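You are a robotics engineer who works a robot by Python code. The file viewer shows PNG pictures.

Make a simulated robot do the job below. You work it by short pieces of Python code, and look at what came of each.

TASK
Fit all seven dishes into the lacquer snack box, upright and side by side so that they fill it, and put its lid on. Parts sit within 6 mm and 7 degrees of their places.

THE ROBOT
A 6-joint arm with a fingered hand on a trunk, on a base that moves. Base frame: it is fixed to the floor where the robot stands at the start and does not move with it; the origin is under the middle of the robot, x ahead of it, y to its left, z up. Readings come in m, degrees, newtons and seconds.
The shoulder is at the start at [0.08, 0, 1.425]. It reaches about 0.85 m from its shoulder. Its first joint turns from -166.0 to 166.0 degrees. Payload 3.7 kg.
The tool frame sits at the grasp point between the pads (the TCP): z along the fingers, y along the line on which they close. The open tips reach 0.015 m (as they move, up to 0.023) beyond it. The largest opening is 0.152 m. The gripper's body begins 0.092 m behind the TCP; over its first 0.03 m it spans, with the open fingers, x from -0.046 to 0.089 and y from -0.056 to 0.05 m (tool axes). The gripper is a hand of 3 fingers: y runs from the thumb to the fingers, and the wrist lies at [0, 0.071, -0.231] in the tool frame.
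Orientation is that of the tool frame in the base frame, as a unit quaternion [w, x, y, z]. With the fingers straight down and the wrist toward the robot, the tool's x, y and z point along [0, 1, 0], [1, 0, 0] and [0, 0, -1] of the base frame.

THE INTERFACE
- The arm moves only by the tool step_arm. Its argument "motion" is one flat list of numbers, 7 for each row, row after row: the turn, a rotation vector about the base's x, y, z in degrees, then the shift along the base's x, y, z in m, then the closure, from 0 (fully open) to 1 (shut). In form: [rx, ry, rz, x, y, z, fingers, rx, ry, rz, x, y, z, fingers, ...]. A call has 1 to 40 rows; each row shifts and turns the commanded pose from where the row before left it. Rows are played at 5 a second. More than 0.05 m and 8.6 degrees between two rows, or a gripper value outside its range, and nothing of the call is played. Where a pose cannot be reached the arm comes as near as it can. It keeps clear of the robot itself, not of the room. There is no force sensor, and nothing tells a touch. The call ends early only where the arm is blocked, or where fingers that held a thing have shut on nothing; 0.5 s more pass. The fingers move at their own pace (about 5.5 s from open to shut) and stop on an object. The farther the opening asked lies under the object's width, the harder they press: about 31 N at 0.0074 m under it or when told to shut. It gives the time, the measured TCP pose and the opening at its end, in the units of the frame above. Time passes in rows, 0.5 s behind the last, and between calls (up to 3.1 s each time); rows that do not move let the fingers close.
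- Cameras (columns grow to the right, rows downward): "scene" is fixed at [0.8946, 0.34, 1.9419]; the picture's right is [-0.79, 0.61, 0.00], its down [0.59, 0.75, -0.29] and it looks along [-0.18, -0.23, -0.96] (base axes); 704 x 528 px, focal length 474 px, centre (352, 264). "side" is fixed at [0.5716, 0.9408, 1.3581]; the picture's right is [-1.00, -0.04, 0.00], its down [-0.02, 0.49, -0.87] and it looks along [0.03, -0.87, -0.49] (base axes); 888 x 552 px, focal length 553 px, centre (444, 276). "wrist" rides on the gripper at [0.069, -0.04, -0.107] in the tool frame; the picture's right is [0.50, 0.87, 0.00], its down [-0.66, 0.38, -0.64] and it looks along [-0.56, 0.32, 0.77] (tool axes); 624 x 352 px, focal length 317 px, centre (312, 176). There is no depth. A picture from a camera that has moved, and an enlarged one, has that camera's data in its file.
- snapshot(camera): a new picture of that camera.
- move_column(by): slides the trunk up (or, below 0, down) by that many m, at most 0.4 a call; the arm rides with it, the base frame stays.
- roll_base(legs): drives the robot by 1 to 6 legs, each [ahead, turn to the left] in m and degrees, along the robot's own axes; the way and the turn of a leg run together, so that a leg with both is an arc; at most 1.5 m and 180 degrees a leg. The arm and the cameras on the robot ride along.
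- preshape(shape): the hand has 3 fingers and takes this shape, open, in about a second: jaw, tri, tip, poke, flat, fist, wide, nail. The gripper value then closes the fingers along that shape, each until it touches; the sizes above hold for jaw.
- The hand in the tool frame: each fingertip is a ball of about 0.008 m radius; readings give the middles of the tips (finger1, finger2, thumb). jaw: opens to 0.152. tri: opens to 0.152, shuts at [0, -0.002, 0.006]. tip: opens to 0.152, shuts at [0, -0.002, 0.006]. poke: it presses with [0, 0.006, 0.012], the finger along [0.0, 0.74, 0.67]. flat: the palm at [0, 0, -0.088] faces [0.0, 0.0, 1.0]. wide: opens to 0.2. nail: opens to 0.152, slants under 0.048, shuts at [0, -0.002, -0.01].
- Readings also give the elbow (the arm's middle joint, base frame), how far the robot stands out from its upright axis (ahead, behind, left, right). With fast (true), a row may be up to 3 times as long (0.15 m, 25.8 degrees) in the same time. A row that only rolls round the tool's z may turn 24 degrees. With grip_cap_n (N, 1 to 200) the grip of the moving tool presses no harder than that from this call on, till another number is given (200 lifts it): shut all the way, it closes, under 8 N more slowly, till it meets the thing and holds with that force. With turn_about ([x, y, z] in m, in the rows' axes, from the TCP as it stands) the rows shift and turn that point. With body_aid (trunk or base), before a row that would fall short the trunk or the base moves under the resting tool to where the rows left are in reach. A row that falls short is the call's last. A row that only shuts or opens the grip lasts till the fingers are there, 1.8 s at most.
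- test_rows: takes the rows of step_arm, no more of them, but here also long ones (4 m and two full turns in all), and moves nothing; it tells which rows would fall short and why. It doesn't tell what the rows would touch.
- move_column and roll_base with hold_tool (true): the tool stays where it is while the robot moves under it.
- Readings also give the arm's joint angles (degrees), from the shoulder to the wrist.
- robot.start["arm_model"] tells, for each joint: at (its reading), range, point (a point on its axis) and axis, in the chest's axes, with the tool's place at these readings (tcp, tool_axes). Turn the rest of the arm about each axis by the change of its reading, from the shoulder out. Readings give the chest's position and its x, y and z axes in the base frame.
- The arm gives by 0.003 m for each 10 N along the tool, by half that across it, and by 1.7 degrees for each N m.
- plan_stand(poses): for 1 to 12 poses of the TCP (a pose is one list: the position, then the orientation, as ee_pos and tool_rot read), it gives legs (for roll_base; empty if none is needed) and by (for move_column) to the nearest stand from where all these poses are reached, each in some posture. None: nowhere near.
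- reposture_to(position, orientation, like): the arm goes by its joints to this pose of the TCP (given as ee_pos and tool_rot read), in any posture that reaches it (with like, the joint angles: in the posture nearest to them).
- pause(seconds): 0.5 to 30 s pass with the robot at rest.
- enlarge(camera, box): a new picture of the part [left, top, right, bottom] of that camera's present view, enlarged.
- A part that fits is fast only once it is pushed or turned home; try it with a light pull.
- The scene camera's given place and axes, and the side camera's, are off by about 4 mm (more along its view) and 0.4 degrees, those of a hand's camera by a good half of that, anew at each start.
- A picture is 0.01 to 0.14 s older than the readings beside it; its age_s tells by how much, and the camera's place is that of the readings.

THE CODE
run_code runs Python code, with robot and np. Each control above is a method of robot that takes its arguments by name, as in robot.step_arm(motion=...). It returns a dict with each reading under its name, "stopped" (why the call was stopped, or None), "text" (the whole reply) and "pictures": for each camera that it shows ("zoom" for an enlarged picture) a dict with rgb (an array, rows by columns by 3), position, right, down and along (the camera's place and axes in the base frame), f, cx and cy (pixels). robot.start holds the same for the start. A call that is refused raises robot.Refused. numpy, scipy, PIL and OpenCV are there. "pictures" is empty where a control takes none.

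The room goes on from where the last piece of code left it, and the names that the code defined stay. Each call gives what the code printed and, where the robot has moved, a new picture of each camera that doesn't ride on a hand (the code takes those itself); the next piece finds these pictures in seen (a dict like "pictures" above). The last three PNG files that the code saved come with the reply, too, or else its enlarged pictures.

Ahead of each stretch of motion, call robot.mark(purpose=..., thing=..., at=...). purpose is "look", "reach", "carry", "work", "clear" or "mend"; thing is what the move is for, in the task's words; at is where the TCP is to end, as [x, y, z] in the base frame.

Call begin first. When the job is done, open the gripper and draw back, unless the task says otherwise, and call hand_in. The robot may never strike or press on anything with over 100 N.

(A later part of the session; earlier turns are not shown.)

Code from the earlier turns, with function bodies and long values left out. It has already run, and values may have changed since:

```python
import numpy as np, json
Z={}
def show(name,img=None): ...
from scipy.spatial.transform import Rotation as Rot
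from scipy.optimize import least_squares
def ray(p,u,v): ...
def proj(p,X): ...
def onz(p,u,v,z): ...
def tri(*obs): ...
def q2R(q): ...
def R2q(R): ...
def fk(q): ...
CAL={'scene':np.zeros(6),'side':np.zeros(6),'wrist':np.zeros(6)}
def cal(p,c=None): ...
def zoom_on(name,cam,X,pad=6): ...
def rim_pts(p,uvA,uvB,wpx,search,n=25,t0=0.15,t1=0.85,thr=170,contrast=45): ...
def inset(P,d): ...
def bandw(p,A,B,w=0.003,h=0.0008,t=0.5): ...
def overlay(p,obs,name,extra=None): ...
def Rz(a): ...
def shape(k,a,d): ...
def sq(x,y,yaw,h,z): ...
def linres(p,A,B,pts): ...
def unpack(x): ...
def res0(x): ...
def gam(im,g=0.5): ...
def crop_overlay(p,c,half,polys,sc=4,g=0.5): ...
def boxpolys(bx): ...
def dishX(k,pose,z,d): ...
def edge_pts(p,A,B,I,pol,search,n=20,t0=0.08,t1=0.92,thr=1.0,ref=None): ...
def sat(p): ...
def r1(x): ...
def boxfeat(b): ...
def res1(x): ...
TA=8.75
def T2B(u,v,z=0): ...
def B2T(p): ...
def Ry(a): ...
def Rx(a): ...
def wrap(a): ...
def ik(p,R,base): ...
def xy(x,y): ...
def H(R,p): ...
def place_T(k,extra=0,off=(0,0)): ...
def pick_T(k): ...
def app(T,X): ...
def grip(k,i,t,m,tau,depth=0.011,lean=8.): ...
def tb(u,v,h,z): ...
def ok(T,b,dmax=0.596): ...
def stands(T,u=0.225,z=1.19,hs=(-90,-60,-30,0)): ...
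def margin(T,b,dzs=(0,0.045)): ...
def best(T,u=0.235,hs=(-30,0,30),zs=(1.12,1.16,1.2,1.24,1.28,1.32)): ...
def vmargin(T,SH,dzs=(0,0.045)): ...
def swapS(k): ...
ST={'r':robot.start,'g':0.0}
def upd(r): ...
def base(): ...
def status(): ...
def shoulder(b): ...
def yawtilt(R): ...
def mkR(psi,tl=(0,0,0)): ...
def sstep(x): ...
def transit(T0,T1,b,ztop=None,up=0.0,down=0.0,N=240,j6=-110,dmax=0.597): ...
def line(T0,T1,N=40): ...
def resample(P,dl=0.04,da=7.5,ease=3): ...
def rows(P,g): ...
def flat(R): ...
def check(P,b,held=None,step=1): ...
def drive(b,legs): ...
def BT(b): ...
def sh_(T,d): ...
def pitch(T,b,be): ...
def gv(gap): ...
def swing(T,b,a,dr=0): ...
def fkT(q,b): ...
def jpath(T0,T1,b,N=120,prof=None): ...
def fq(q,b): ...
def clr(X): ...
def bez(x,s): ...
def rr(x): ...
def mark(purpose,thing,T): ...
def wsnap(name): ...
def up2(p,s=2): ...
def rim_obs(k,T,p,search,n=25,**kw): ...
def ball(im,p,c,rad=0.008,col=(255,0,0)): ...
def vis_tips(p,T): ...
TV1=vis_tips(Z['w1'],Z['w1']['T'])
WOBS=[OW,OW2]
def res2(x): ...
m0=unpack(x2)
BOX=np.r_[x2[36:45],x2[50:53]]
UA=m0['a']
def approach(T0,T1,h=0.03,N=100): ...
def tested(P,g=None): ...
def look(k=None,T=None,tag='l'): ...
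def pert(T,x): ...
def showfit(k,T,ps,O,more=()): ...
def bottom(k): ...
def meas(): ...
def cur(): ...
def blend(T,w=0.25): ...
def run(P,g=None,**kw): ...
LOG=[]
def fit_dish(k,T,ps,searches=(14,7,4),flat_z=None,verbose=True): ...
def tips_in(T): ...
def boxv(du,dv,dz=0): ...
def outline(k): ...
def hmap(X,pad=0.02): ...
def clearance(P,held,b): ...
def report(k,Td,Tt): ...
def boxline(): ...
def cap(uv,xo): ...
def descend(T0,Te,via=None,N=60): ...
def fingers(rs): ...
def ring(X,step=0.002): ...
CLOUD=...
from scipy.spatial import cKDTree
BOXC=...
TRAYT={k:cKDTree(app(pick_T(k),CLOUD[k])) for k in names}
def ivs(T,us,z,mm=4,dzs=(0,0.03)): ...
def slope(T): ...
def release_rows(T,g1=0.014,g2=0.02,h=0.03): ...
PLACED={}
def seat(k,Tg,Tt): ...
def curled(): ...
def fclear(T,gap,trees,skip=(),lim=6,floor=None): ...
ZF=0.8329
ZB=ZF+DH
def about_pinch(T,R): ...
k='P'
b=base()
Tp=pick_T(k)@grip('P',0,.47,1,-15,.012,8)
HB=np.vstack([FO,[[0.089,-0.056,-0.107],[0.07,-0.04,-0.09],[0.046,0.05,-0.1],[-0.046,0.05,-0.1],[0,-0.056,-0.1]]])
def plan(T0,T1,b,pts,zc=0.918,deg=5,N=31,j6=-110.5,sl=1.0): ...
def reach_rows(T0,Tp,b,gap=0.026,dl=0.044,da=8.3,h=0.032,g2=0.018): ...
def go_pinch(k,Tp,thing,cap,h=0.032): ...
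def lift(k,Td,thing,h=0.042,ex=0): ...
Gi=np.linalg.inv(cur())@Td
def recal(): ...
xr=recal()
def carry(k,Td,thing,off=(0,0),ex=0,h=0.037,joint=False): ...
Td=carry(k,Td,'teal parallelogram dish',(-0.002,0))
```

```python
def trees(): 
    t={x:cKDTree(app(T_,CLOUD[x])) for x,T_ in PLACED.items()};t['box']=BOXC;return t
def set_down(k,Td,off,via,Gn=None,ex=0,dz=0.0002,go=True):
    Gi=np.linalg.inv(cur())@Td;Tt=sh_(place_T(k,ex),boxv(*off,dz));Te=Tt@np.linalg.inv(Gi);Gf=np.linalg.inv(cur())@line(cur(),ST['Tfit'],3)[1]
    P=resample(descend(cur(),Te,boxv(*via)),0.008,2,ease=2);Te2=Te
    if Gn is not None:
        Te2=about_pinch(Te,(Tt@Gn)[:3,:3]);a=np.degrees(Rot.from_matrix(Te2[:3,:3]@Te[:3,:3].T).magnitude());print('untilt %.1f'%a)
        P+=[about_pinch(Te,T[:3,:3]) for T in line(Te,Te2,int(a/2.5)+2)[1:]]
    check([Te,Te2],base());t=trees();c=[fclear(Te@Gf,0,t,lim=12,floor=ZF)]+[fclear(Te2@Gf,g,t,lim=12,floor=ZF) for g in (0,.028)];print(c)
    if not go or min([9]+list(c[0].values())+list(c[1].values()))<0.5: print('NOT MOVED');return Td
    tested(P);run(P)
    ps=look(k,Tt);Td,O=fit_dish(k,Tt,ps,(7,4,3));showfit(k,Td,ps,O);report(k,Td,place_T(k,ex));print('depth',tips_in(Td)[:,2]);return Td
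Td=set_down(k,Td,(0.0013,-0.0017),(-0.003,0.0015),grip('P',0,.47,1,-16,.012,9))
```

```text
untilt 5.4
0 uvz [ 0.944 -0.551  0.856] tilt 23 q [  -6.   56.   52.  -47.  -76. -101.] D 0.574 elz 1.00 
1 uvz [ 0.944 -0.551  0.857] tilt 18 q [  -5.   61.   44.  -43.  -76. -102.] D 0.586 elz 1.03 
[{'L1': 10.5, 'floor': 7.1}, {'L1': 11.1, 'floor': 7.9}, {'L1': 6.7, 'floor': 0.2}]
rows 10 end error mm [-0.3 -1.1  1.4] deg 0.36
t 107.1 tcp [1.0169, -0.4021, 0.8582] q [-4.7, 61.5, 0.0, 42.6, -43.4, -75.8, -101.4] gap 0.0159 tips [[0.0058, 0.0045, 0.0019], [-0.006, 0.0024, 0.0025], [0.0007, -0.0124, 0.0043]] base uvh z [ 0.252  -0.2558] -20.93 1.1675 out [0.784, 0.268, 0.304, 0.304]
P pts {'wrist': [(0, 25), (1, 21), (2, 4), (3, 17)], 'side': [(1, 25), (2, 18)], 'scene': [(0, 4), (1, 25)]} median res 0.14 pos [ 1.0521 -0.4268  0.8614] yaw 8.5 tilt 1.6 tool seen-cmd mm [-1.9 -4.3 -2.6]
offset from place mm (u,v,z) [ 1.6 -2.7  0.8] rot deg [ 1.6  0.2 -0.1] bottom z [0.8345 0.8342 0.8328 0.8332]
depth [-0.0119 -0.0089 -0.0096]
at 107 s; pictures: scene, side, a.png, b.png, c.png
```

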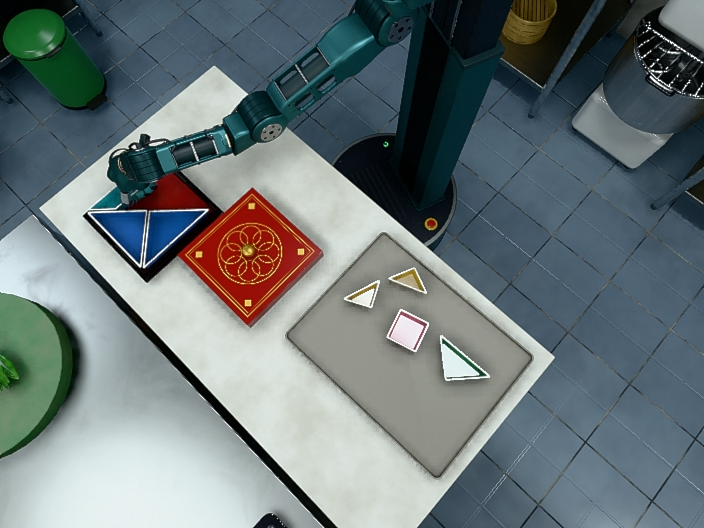

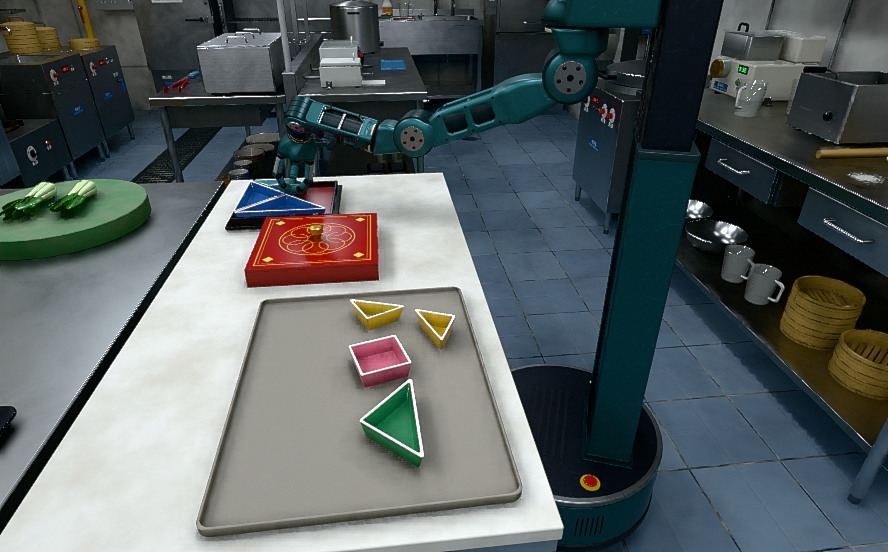

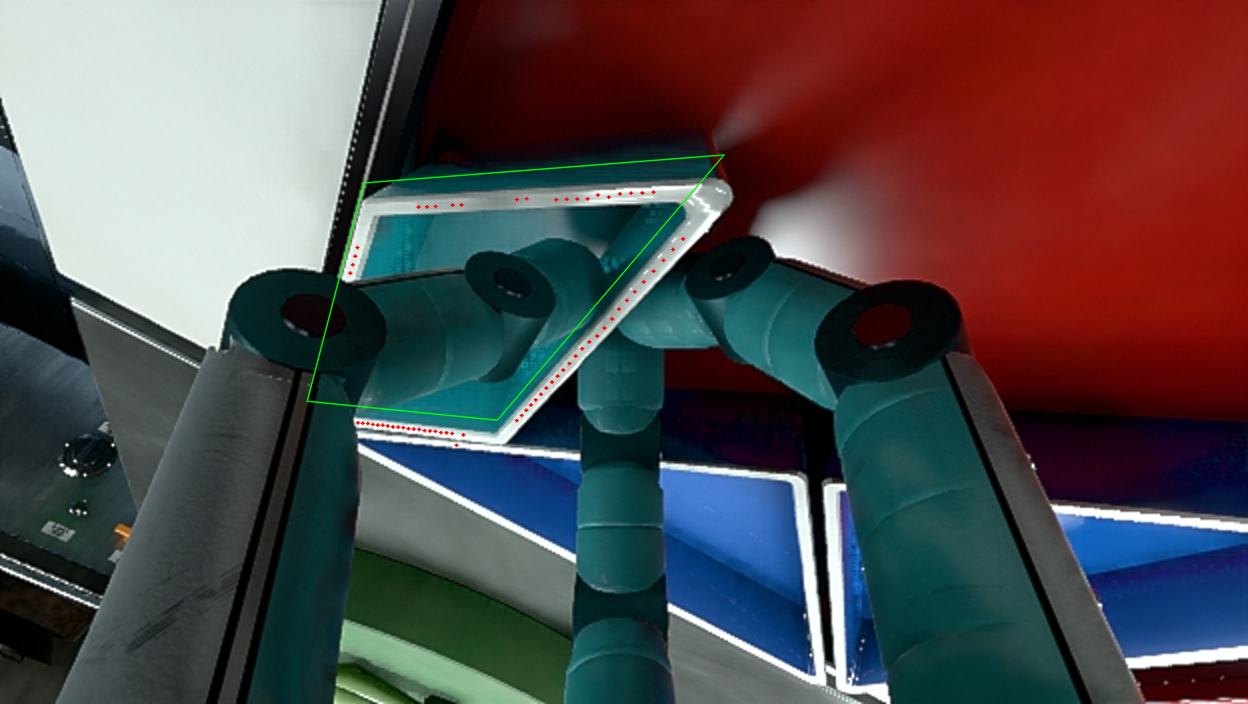

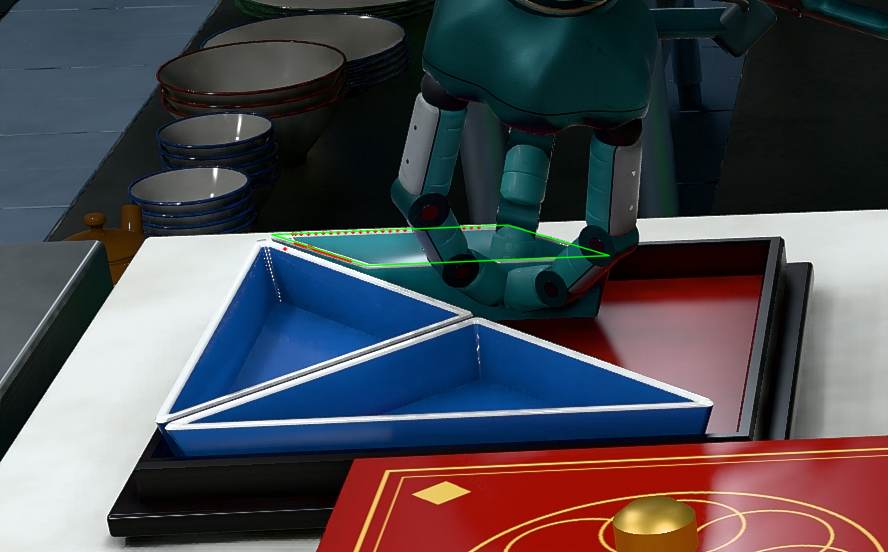

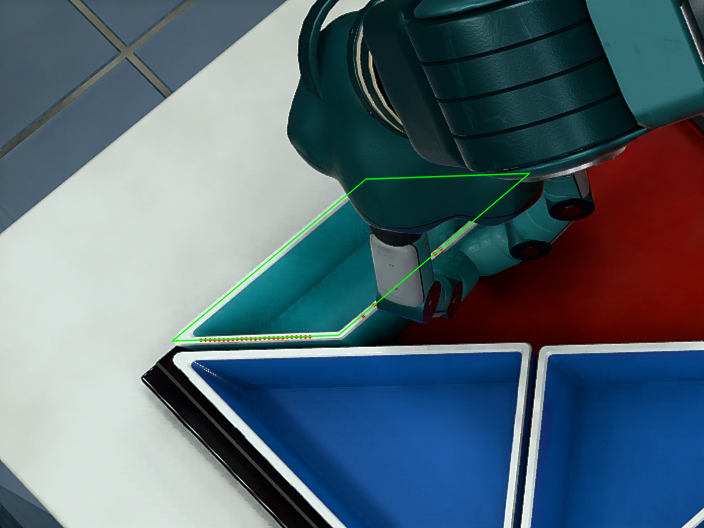

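```python
def let_go(k,Td,thing,gap=0.03,ex=0,pre=0.0012):
    T=cur();d=slope(T);mark('clear',thing,sh_(T,d*0.03))
    run([T,sh_(T,d*pre)],[gv(gap)])
    t=np.array(ST['r']['fingertips']);sep=t[:2,1].mean()-t[2,1];print('separation',sep)
    if sep<0.023: raise RuntimeError('fingers still on the wall')
    T=cur();run([T]+[sh_(T,d*x) for x in (0.004,0.011,0.02,0.03)],gv(gap))
let_go(k,Td,'teal parallelogram dish')
def seat(k,Tg,Tt,flat=None):
    X=app(Tg,shape(k,UA,0));ps=[zoom_on('t1','side',X,8),zoom_on('t2','scene',X,8)]
    T,O=fit_dish(k,Tg,ps,(5,3,3),verbose=False,flat_z=flat);print(k,'seated',[(o[2]['cam'][:2],o[1],len(o[3])) for o in O],end=' ');report(k,T,Tt);PLACED[k]=T;return T
seat('P',Td,place_T('P'),ZB);seat('L1',PLACED['L1'],place_T('L1'))
b=base();print(B2T(shoulder(b)))
for t in (.3,.36):
  for ln in (4,8,14):
    print(t,ln,[[int(vmargin(place_T('M')@grip('M',1,t,1,tau,.009,ln),shoulder(b)[None]+[0,0,dz],(0,.036))[0][0]) for tau in (-16,-20,-24,-28)] for dz in (0,0.04,0.08)])
```

```text
rows 1 end error mm [-1.  -0.8 -1.5] deg 0.25
t 107.8 tcp [1.0161, -0.4019, 0.8568] q [-4.7, 61.3, 0.0, 42.9, -43.3, -75.9, -101.4] gap 0.0186 tips [[0.008, 0.0048, 0.003], [-0.0081, 0.0054, 0.0033], [0.0002, -0.0161, 0.0045]] base uvh z [ 0.2521 -0.2558] -20.93 1.1674 out [0.785, 0.268, 0.304, 0.304]
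separation 0.0212
Traceback (most recent call last):
  File "code59", line 8, in <module>
    let_go(k,Td,'teal parallelogram dish')
    ~~~~~~^^^^^^^^^^^^^^^^^^^^^^^^^^^^^^^^
  File "code59", line 6, in let_go
    if sep<0.023: raise RuntimeError('fingers still on the wall')
                  ^^^^^^^^^^^^^^^^^^^^^^^^^^^^^^^^^^^^^^^^^^^^^^^
RuntimeError: fingers still on the wall
at 108 s; pictures: scene, side
```

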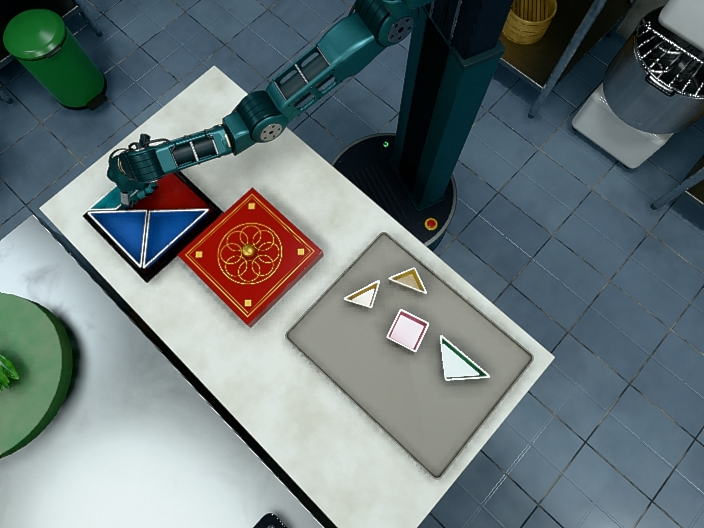

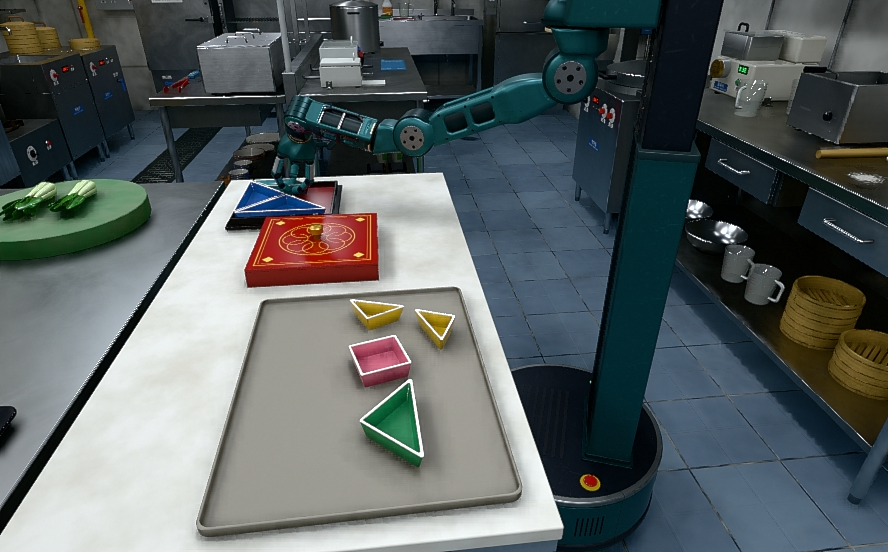

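```python
T=cur();d=slope(T);run([T]+[sh_(T,d*x) for x in (0.0012,0.004,0.011,0.02,0.03)],gv(0.028))
def seat(k,Tg,Tt,flat=None):
    X=app(Tg,shape(k,UA,0));ps=[zoom_on('t1','side',X,8),zoom_on('t2','scene',X,8)]
    T,O=fit_dish(k,Tg,ps,(5,3,3),verbose=False,flat_z=flat);print(k,'seated',[(o[2]['cam'][:2],o[1],len(o[3])) for o in O],end=' ');report(k,T,Tt);PLACED[k]=T;showfit(k,T,ps,O);return T
seat('L1',PLACED['L1'],place_T('L1'));seat('P',Td,place_T('P'),ZB)
b=base();print(B2T(shoulder(b)))
for t in (.3,.36):
  for ln in (4,8,14):
    print(t,ln,[[int(vmargin(place_T('M')@grip('M',1,t,1,tau,.009,ln),shoulder(b)[None]+[0,0,dz],(0,.036))[0][0]) for tau in (-16,-20,-24,-28)] for dz in (0,0.04,0.08)])
```

```text
rows 5 end error mm [-0.5  0.6  0.2] deg 0.16
t 109.6 tcp [1.0157, -0.3964, 0.8881] q [-5.1, 62.4, 0.0, 47.2, -42.7, -80.1, -104.9] gap 0.0275 tips [[0.0187, 0.0116, 0.0061], [-0.0192, 0.0112, 0.0058], [0.0006, -0.022, 0.0061]] base uvh z [ 0.2521 -0.2559] -20.93 1.1674 out [0.786, 0.268, 0.304, 0.304]
L1 seated [('si', 0, 25), ('si', 2, 25), ('sc', 0, 25), ('sc', 1, 25), ('sc', 2, 25)] offset from place mm (u,v,z) [ 1.2 -0.7 -0.1] rot deg [-0.1  0.   0. ] bottom z [0.8329 0.8329 0.8326]
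P seated [('si', 0, 9), ('si', 1, 25), ('si', 2, 17), ('si', 3, 6), ('sc', 1, 25)] offset from place mm (u,v,z) [ 0.8 -2.8  0. ] rot deg [-0.  -0.   0.8] bottom z [0.8329 0.8329 0.833  0.8329]
[ 0.3268 -0.2845  1.1674]
0.3 4 [[0, 0, 1, 2], [4, 4, 4, 5], [1, 8, 8, 9]]
0.3 8 [[1, 1, 1, 3], [2, 4, 5, 6], [-5, 2, 9, 9]]
0.3 14 [[-1, 2, 3, 4], [-7, 0, 6, 7], [-15, -7, 0, 6]]
0.36 4 [[2, 2, 2, 3], [3, 5, 6, 7], [-3, 4, 10, 11]]
0.36 8 [[3, 3, 3, 4], [-2, 5, 6, 7], [-9, -1, 5, 11]]
0.36 14 [[-6, 2, 4, 5], [-12, -4, 3, 8], [-20, -12, -4, 2]]
at 110 s; pictures: scene, side, a.png, b.png
```

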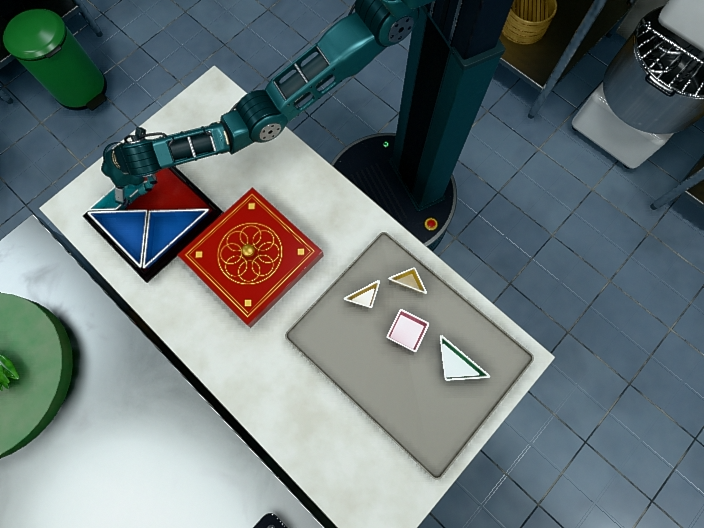

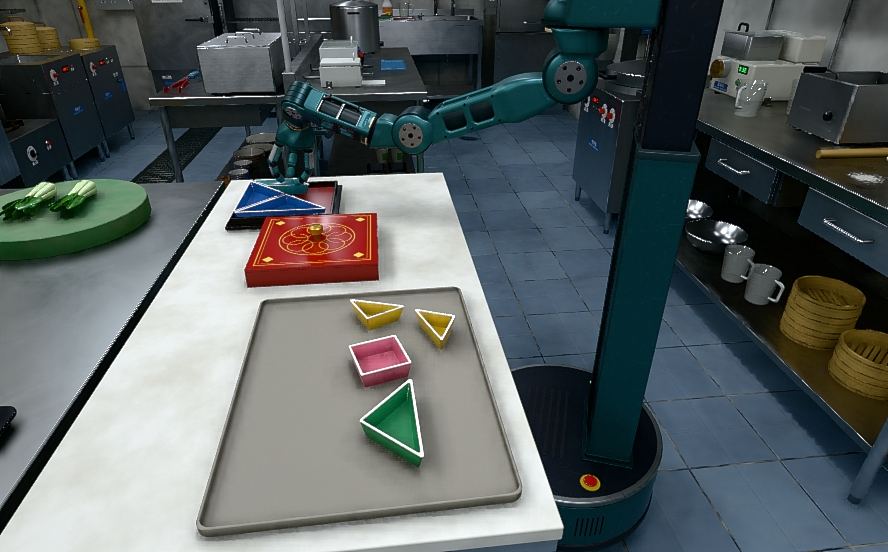

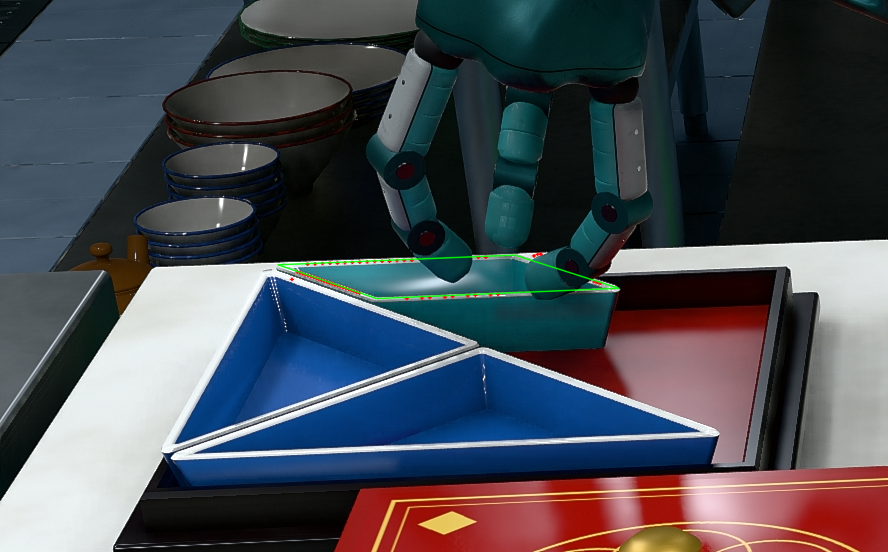

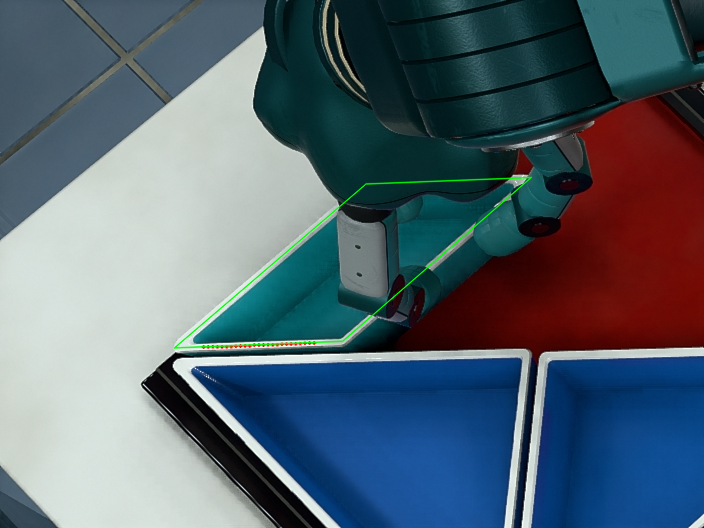

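```python
for dz in (0.05,0.06,0.07):
    SH=shoulder(b)[None]+[0,0,dz];mm=lambda T,z=(0,.036):int(vmargin(T,SH,z)[0][0])
    print(dz,'M',mm(pick_T('M')@grip('M',1,.34,1,-22,.0105,7)),[mm(place_T('M')@grip('M',1,.34,1,t,.009,l)) for t,l in ((-22,7),(-27,13),(-24,14))],
      'S2',[(mm(pick_T('S2')@grip('S2',0,.46,1,t,.012,8)),mm(place_T('S2')@grip('S2',0,.46,1,t,.01,12))) for t in (0,4,8)],
      'Q',mm(pick_T('Q')@grip('Q',1,.5,1,0,.012,8)),mm(place_T('Q',-90)@grip('Q',1,.5,1,0,.01,14)),
      'S1',mm(pick_T('S1')@grip('S1',1,.5,1,0,.008,6)),[mm(place_T('S1')@grip('S1',1,.5,1,0,.006,l)) for l in (0,6,12)],
      'lid',[mm(H(Rz(TA-15)@Ry(-t)@Rz(15-TA)@mkR(TA+145),[BOX[0],BOX[1],0.897])) for t in (0,3,6)])
A=pick_T('M')@grip('M',1,.34,1,-22,.0105,7);print([fclear(A,g,{x:TRAYT[x] for x in ('Q','S2','S1')},lim=15,floor=.8234) for g in (0,.018)])
for t,l in ((-22,7),(-27,13)): print([fclear(place_T('M')@grip('M',1,.34,1,t,.0105,l),g,trees(),lim=15,floor=ZF) for g in (0,.024)])
```

```text
0.05 M 25 [6, 8, 3] S2 [(5, 19), (4, 19), (3, 18)] Q 26 17 S1 20 [6, 6, 7] lid [7, 9, 9]
0.06 M 23 [7, 8, 1] S2 [(6, 20), (5, 19), (4, 19)] Q 27 18 S1 21 [6, 7, 7] lid [6, 10, 10]
0.07 M 21 [7, 6, -1] S2 [(6, 21), (5, 20), (5, 19)] Q 28 19 S1 21 [7, 7, 8] lid [5, 10, 10]
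[{'floor': 7.7}, {'floor': 1.0}]
[{'P': 12.7, 'floor': 7.7}, {'P': 9.2, 'box': 14.1, 'floor': -0.2}]
[{'P': 14.6, 'floor': 6.5}, {'P': 10.1, 'box': 12.1, 'floor': -2.8}]
at 110 s; pictures: none, as the robot has not moved
```

```python
k='M';Tp=pick_T('M')@grip('M',1,.34,1,-22,.0108,7);mark('reach','green triangular dish',Tp)
T=cur();z0=base()[3];upd(robot.move_column(by=0.055));blend(sh_(T,[0,0,base()[3]-z0]),0.5);print((meas()-cur())[:3,3]);status()
Td=go_pinch('M',Tp,'green triangular dish',16,h=0.036)
Tf=ST['Tfit'];seat('P',PLACED['P'],place_T('P'),ZB);ST['Tfit']=Tf
ps=look(k,Td);showfit(k,Td,ps[:2],[])
```

```text
[ 0.0004 -0.0003 -0.001 ]
t 110.8 tcp [1.0168, -0.3974, 0.9417] q [-5.1, 62.5, 0.0, 46.7, -42.8, -79.8, -104.7] gap 0.0275 tips [[0.0187, 0.0116, 0.0061], [-0.0192, 0.0112, 0.0058], [0.0006, -0.022, 0.0061]] base uvh z [ 0.2508 -0.2561] -20.93 1.2231 out [0.787, 0.268, 0.304, 0.304]
clear mm [69, 69, 69, 70, 70, 71, 73, 73, 42, 43, 75, 76, 84, 87, 89, 90, 91, 90, 84, 71, 48, 27, 15, 0, -9, -16, -19, -20, -20, -20] elbow 0.103 max joint step [5. 4. 0. 9. 1. 8. 4.] J6 min -106 J7 max 127
rows 29 end error mm [-0.1  0.3  0.7] deg 0.28
t 117.8 tcp [0.629, 0.3821, 0.8453] q [-82.2, 48.9, 0.0, 53.8, -32.5, -62.2, -109.2] gap 0.007 tips [[0.0065, 0.0032, 0.0048], [-0.0061, 0.0036, 0.0049], [-0.0009, -0.0129, 0.0047]] base uvh z [ 0.251  -0.2558] -20.93 1.223 out [0.305, 0.268, 0.679, 0.304]
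t 118.3 tcp [0.6289, 0.3821, 0.8454] q [-82.2, 48.9, 0.0, 53.8, -32.5, -62.2, -109.2] gap 0.0069 tips [[0.0065, 0.0032, 0.0048], [-0.0061, 0.0036, 0.0049], [-0.0009, -0.0129, 0.0047]] base uvh z [ 0.2509 -0.2558] -20.93 1.223 out [0.305, 0.268, 0.679, 0.304]
M pts {'wrist': [(0, 21), (1, 25), (2, 8)], 'side': [(0, 17), (1, 25), (2, 25)], 'scene': [(1, 19), (2, 25)]} median res 0.17 pos [0.6503 0.4103 0.8515] yaw 11.1 tilt 1.5 tool seen-cmd mm [ 0.1  0.6 -1.5]
bottom [0.8231 0.8255 0.8228] depth [-0.0165 -0.0118 -0.0113]
P seated [('si', 0, 25), ('si', 1, 25), ('si', 2, 25), ('si', 3, 6), ('sc', 0, 25), ('sc', 1, 25), ('sc', 3, 25)] offset from place mm (u,v,z) [ 0.6 -2.4  0. ] rot deg [-0.  -0.   0.7] bottom z [0.8329 0.8329 0.833  0.8329]
at 118 s; pictures: scene, side, a.png, b.png
```

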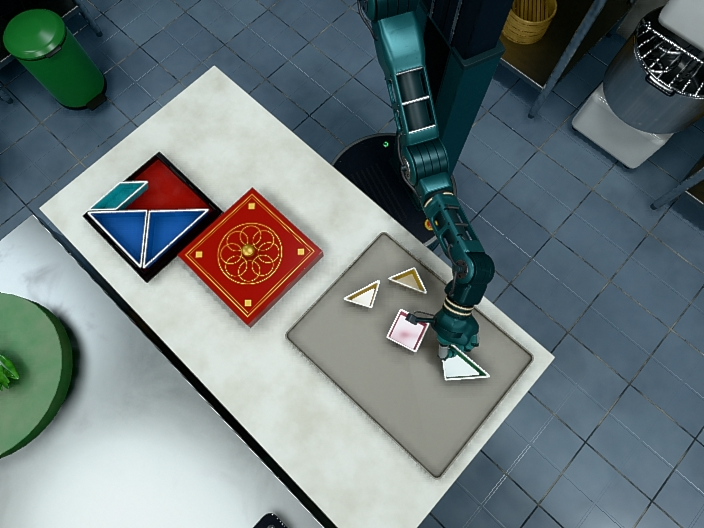

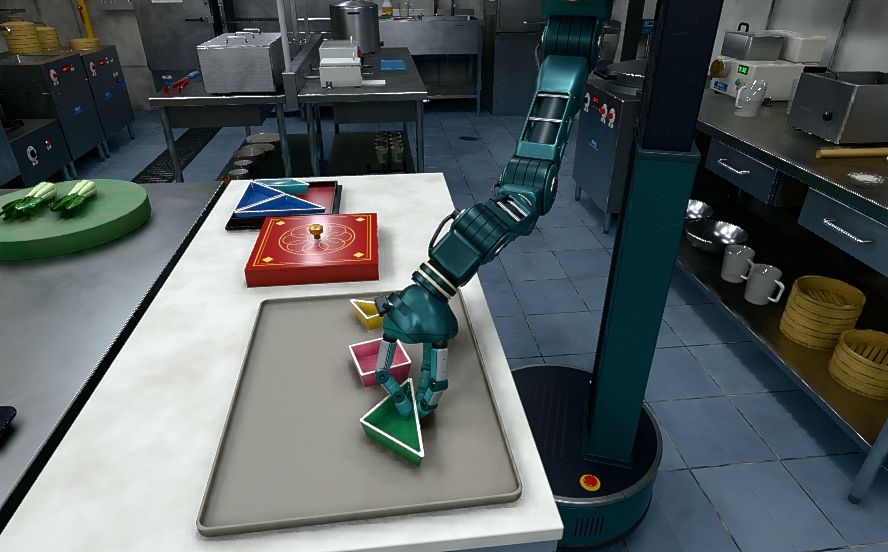

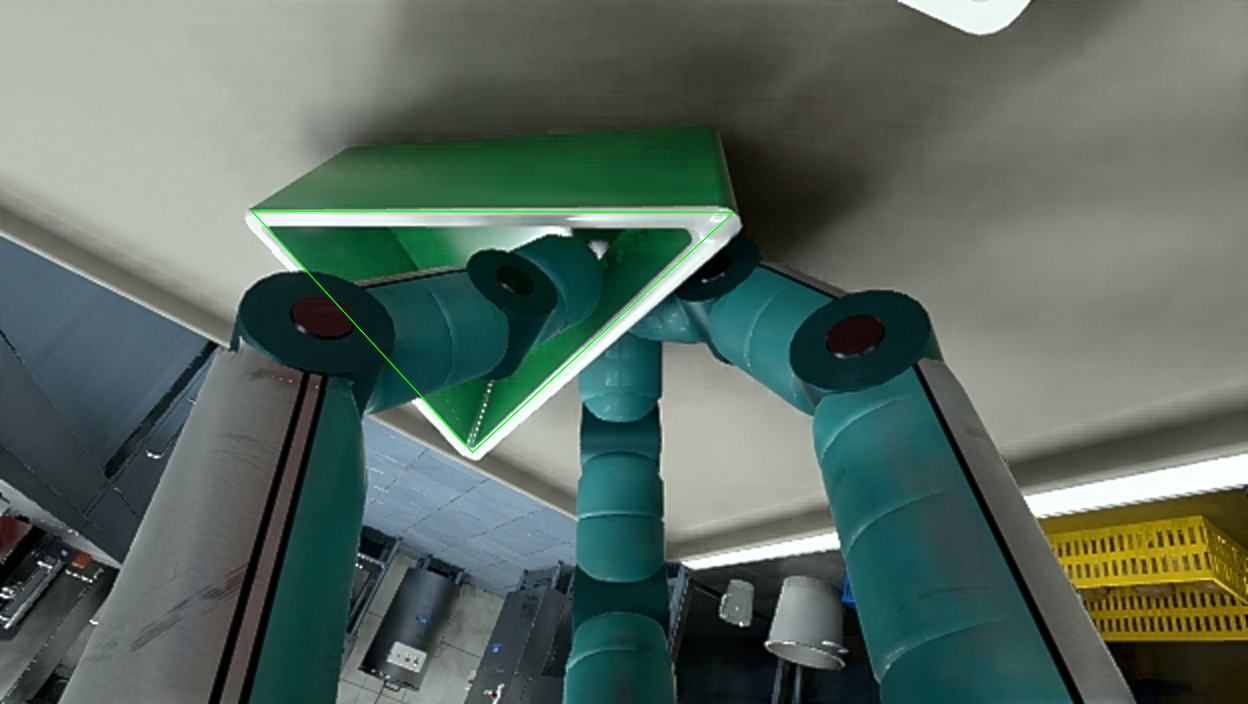

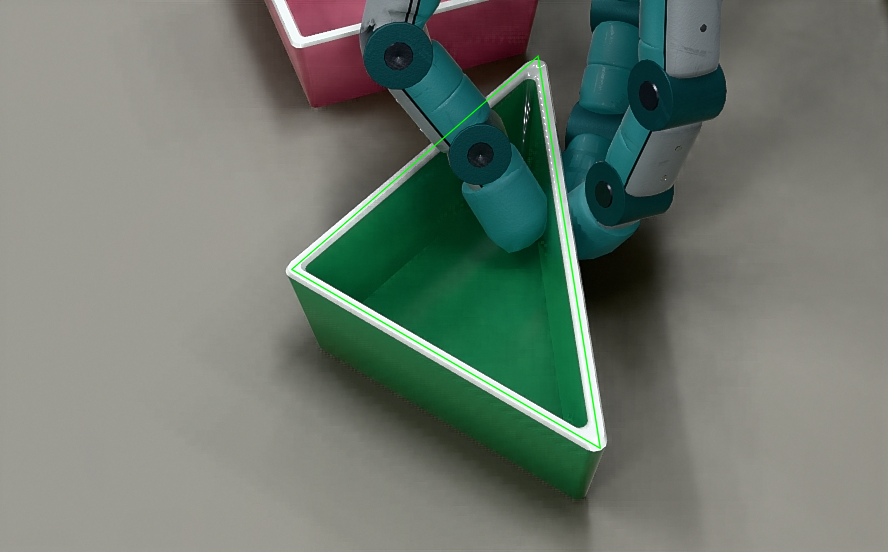

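```python
Td=lift(k,Td,'green triangular dish')
Gi=np.linalg.inv(cur())@Td;check([sh_(place_T(k),[0,0,z])@np.linalg.inv(Gi) for z in (0,0.037,0.06)],base())
```

```text
rows 6 end error mm [-1.3  0.7 -1.4] deg 0.21
t 120.2 tcp [0.6278, 0.3826, 0.8854] q [-82.3, 50.4, 0.0, 59.8, -30.7, -68.8, -113.6] gap 0.0069 tips [[0.0065, 0.0032, 0.0048], [-0.006, 0.0026, 0.005], [-0.0009, -0.0129, 0.0047]] base uvh z [ 0.2509 -0.2556] -20.93 1.223 out [0.304, 0.268, 0.679, 0.304]
M pts {'wrist': [(0, 23), (1, 25), (2, 9)], 'side': [(0, 18), (1, 25), (2, 25)], 'scene': [(0, 10), (1, 20), (2, 25)]} median res 0.14 pos [0.6502 0.4109 0.8911] yaw 12.0 tilt 6.2 tool seen-cmd mm [ 0.3  0.  -3.7]
bottom [0.8594 0.8688 0.8623] depth [-0.0198 -0.0146 -0.0132]
0 uvz [ 0.875 -0.535  0.852] tilt 28 q [ -11.   61.   27.  -56. -101.  -51.] D 0.603 elz 1.09 
1 uvz [ 0.875 -0.535  0.889] tilt 28 q [ -11.   59.   39.  -58. -106.  -60.] D 0.593 elz 1.08 
2 uvz [ 0.875 -0.535  0.912] tilt 28 q [ -11.   59.   43.  -59. -108.  -64.] D 0.587 elz 1.08
at 120 s; pictures: scene, side, a.png, b.png
```

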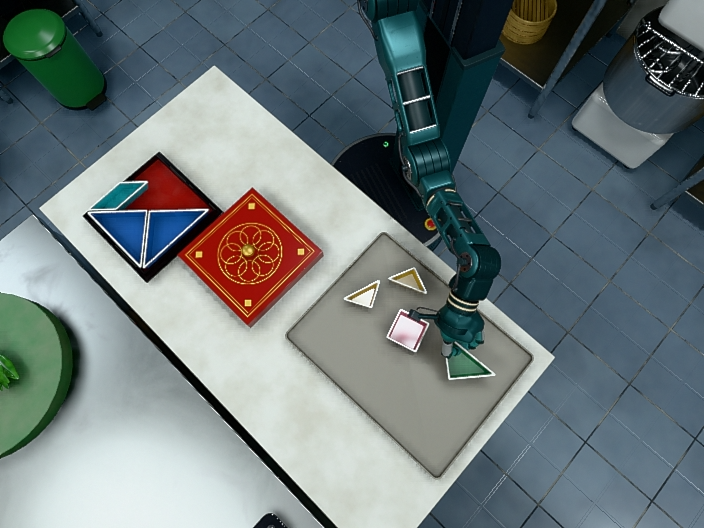

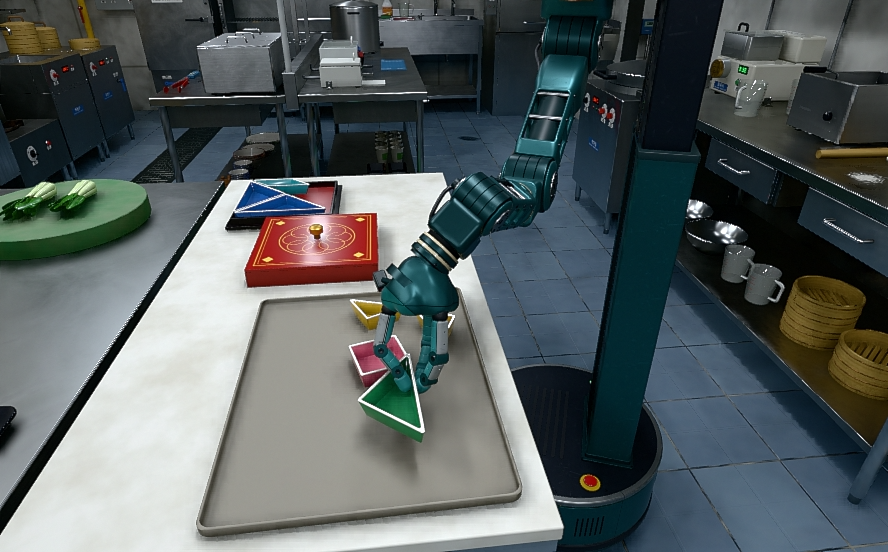

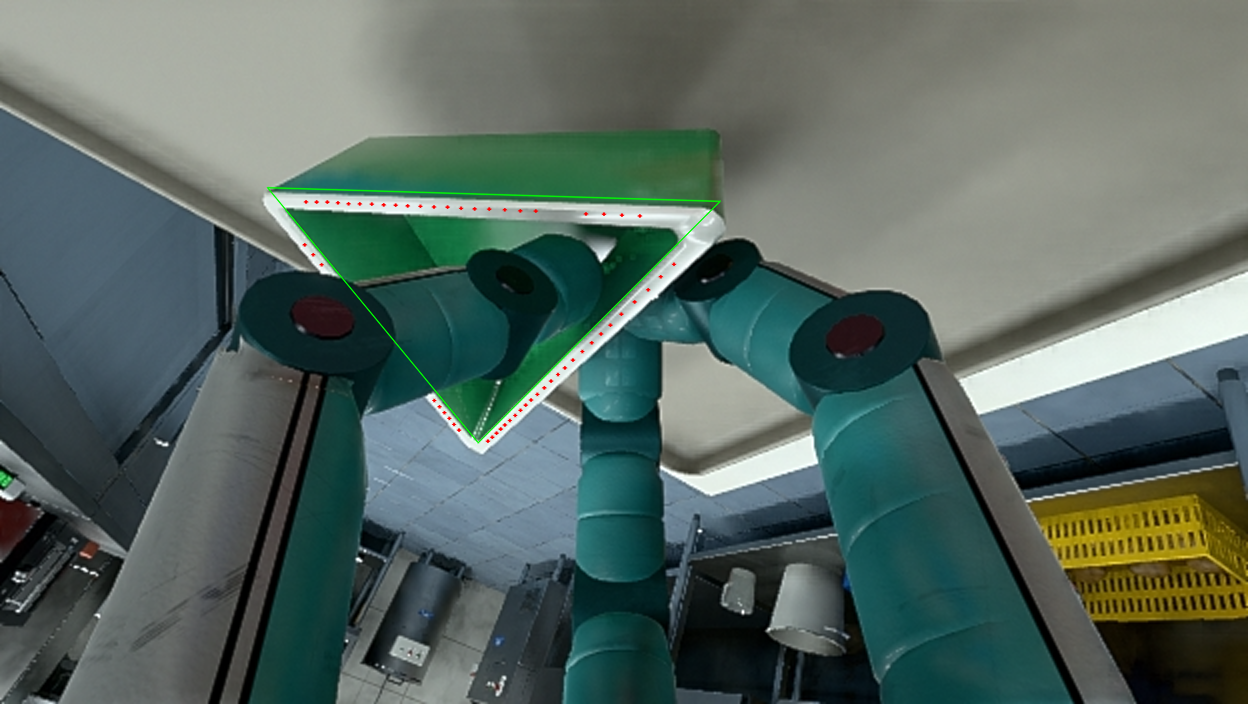

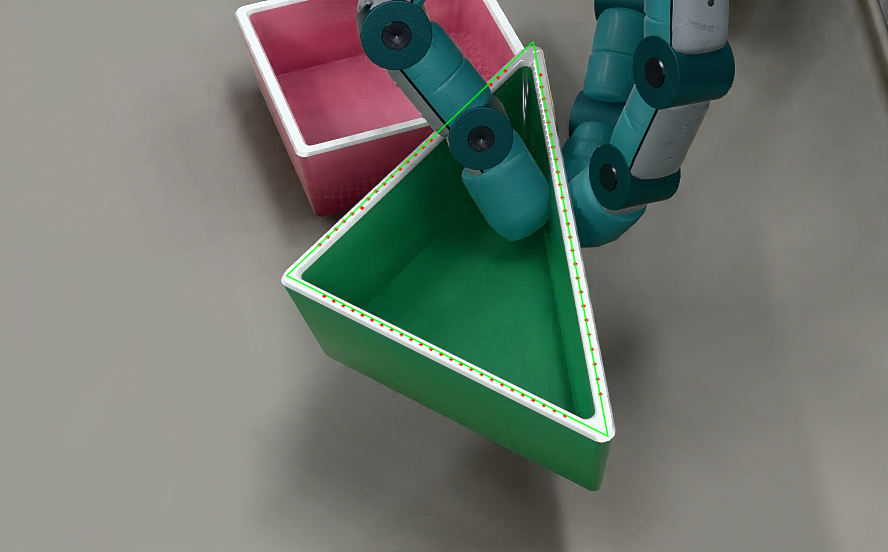

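```python
Td=carry(k,Td,'green triangular dish',(0.0,0.0))
```

```text
clear mm [7, 17, 34, 43, 52, 59, 64, 69, 72, 74, 75, 75, 75, 76, 69, 69, 70, 70, 70, 71, 71, 69, 67, 64, 60, 55, 48, 40, 32, 18, 8] elbow 0.128 max joint step [3. 1. 0. 3. 2. 3. 4.] J6 min -108 J7 max 116
rows 30 end error mm [-0.3 -1.1 -1.1] deg 0.20
t 126.6 tcp [0.9457, -0.3963, 0.888] q [-10.7, 58.7, 0.0, 39.2, -58.1, -105.9, -59.7] gap 0.0069 tips [[0.0065, 0.0032, 0.0048], [-0.006, 0.0026, 0.005], [-0.0009, -0.0129, 0.0047]] base uvh z [ 0.2512 -0.2561] -20.93 1.223 out [0.724, 0.268, 0.304, 0.304]
M pts {'wrist': [(0, 23), (1, 9), (2, 10)], 'side': [(0, 21), (1, 3), (2, 8)], 'scene': [(1, 9)]} median res 0.15 pos [ 0.9482 -0.4325  0.8958] yaw -125.9 tilt 0.7 tool seen-cmd mm [-1.3 -2.9 -2.6]
offset from place mm (u,v,z) [-1.3 -1.9 35.2] rot deg [ 0.4 -0.5  0.5] bottom z [0.8676 0.8683 0.8685]
depth [-0.0175 -0.0124 -0.0107]
at 127 s; pictures: scene, side, a.png, b.png, c.png
```

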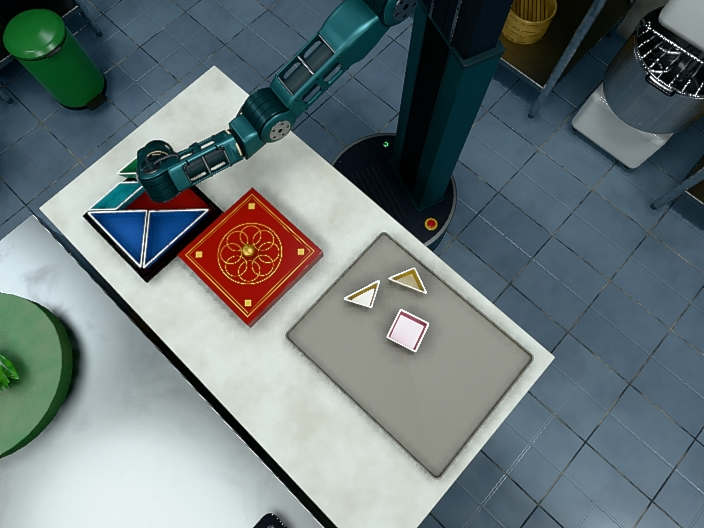

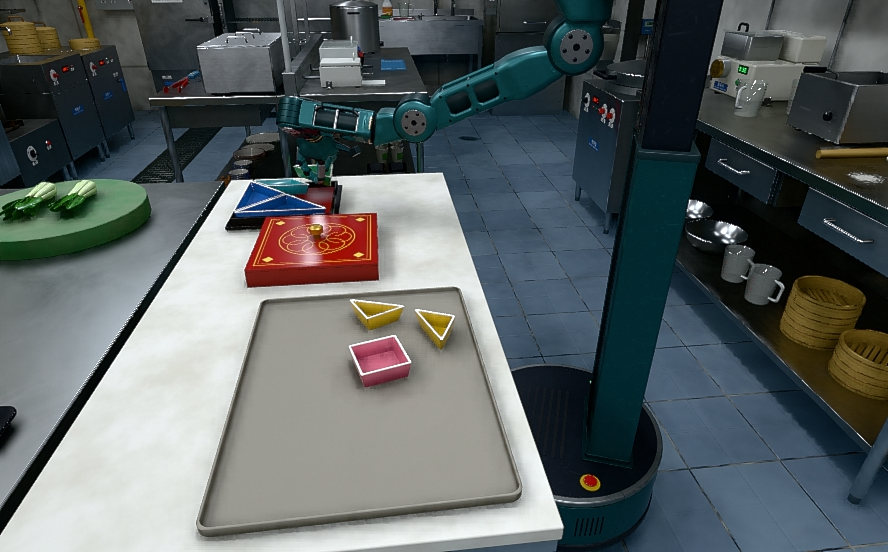

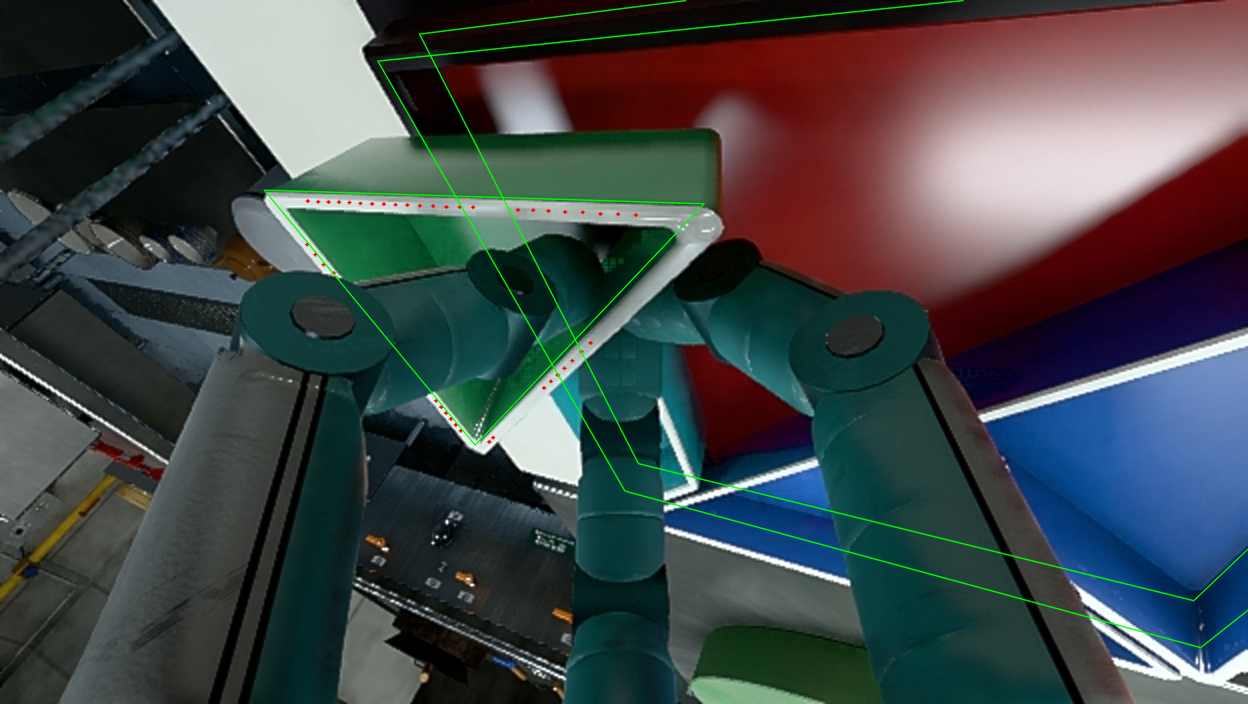

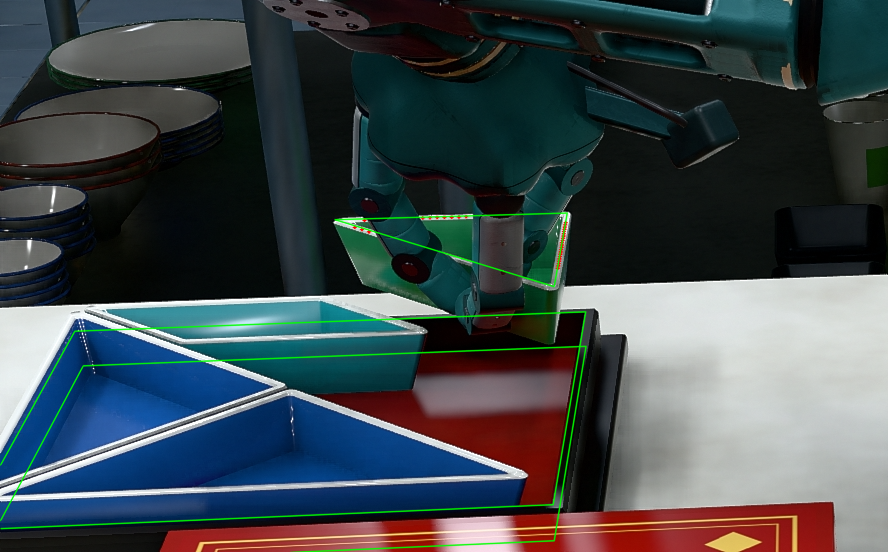

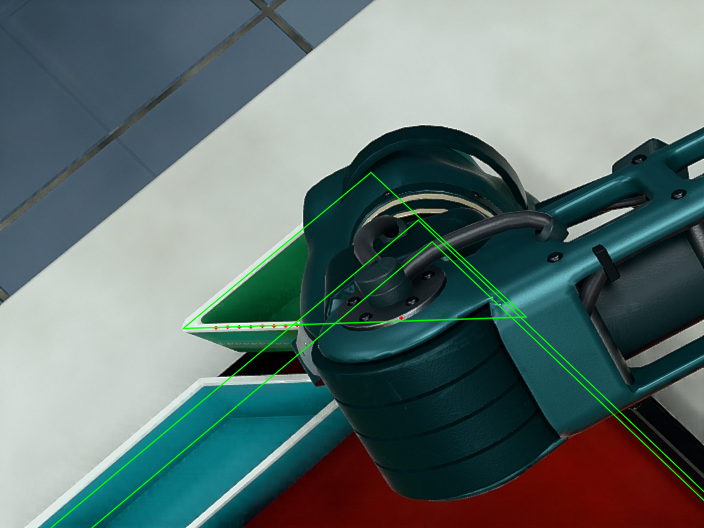

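```python
def set_down(k,Td,off,via,Gn=None,ex=0,dz=0.0002,go=True,hb=0.009):
    Gi=np.linalg.inv(cur())@Td;Tt=sh_(place_T(k,ex),boxv(*off,dz));Te=Tt@np.linalg.inv(Gi);Gf=np.linalg.inv(cur())@line(cur(),ST['Tfit'],3)[1]
    P=descend(cur(),Te,boxv(*via))
    if Gn is not None:
        rv=Rot.from_matrix((Tt@Gn)[:3,:3]@Te[:3,:3].T).as_rotvec();print('untilt %.1f'%np.degrees(np.linalg.norm(rv)))
        P=[about_pinch(T,Rot.from_rotvec(rv*np.clip(1-(T[2,3]-Te[2,3])/hb,0,1)).as_matrix()@T[:3,:3]) for T in P]
    P=resample(P,0.008,2.2,ease=2)
    check([P[-1]],base());t=trees();c=[fclear(P[-1]@Gf,g,t,lim=12,floor=ZF) for g in (0,.016,.024)];print(c)
    if not go or min([9]+list(c[0].values()))<0.3: print('NOT MOVED');return Td
    tested(P);run(P)
    ps=look(k,Tt);Td,O=fit_dish(k,Tt,ps,(6,4,3));showfit(k,Td,ps,O);report(k,Td,place_T(k,ex));print('depth',tips_in(Td)[:,2]);return Td
Td=set_down(k,Td,(-0.001,-0.0012),(0.0005,0.0005),grip('M',1,.34,1,-23,.011,6.5),dz=0)
```

```text
untilt 7.1
0 uvz [ 0.875 -0.534  0.854] tilt 24 q [  -9.   55.   42.  -52. -103.  -59.] D 0.589 elz 1.06 
[{'P': 10.3, 'floor': 5.8}, {'P': 8.2, 'floor': -0.6}, {'P': 7.2, 'floor': -2.2}]
rows 9 end error mm [-0.8 -0.2  0. ] deg 0.24
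t 128.7 tcp [0.9452, -0.3952, 0.854] q [-8.6, 55.6, 0.0, 41.7, -51.6, -102.5, -59.5] gap 0.0069 tips [[0.0065, 0.0032, 0.0048], [-0.006, 0.0026, 0.005], [-0.0009, -0.0129, 0.0047]] base uvh z [ 0.2508 -0.2562] -20.93 1.223 out [0.723, 0.268, 0.304, 0.304]
M pts {'wrist': [(0, 11), (1, 24)], 'side': [(0, 8), (1, 6), (2, 10)], 'scene': [(1, 7), (2, 4)]} median res 0.27 pos [ 0.9494 -0.4319  0.861 ] yaw -126.4 tilt 0.7 tool seen-cmd mm [-3.1 -3.8 -1.9]
offset from place mm (u,v,z) [ 0.  -1.5  0.4] rot deg [ 0.  -0.7 -0.1] bottom z [0.8329 0.833  0.834 ]
depth [-0.0162 -0.0116 -0.0114]
at 129 s; pictures: scene, side, a.png, b.png, c.png
```

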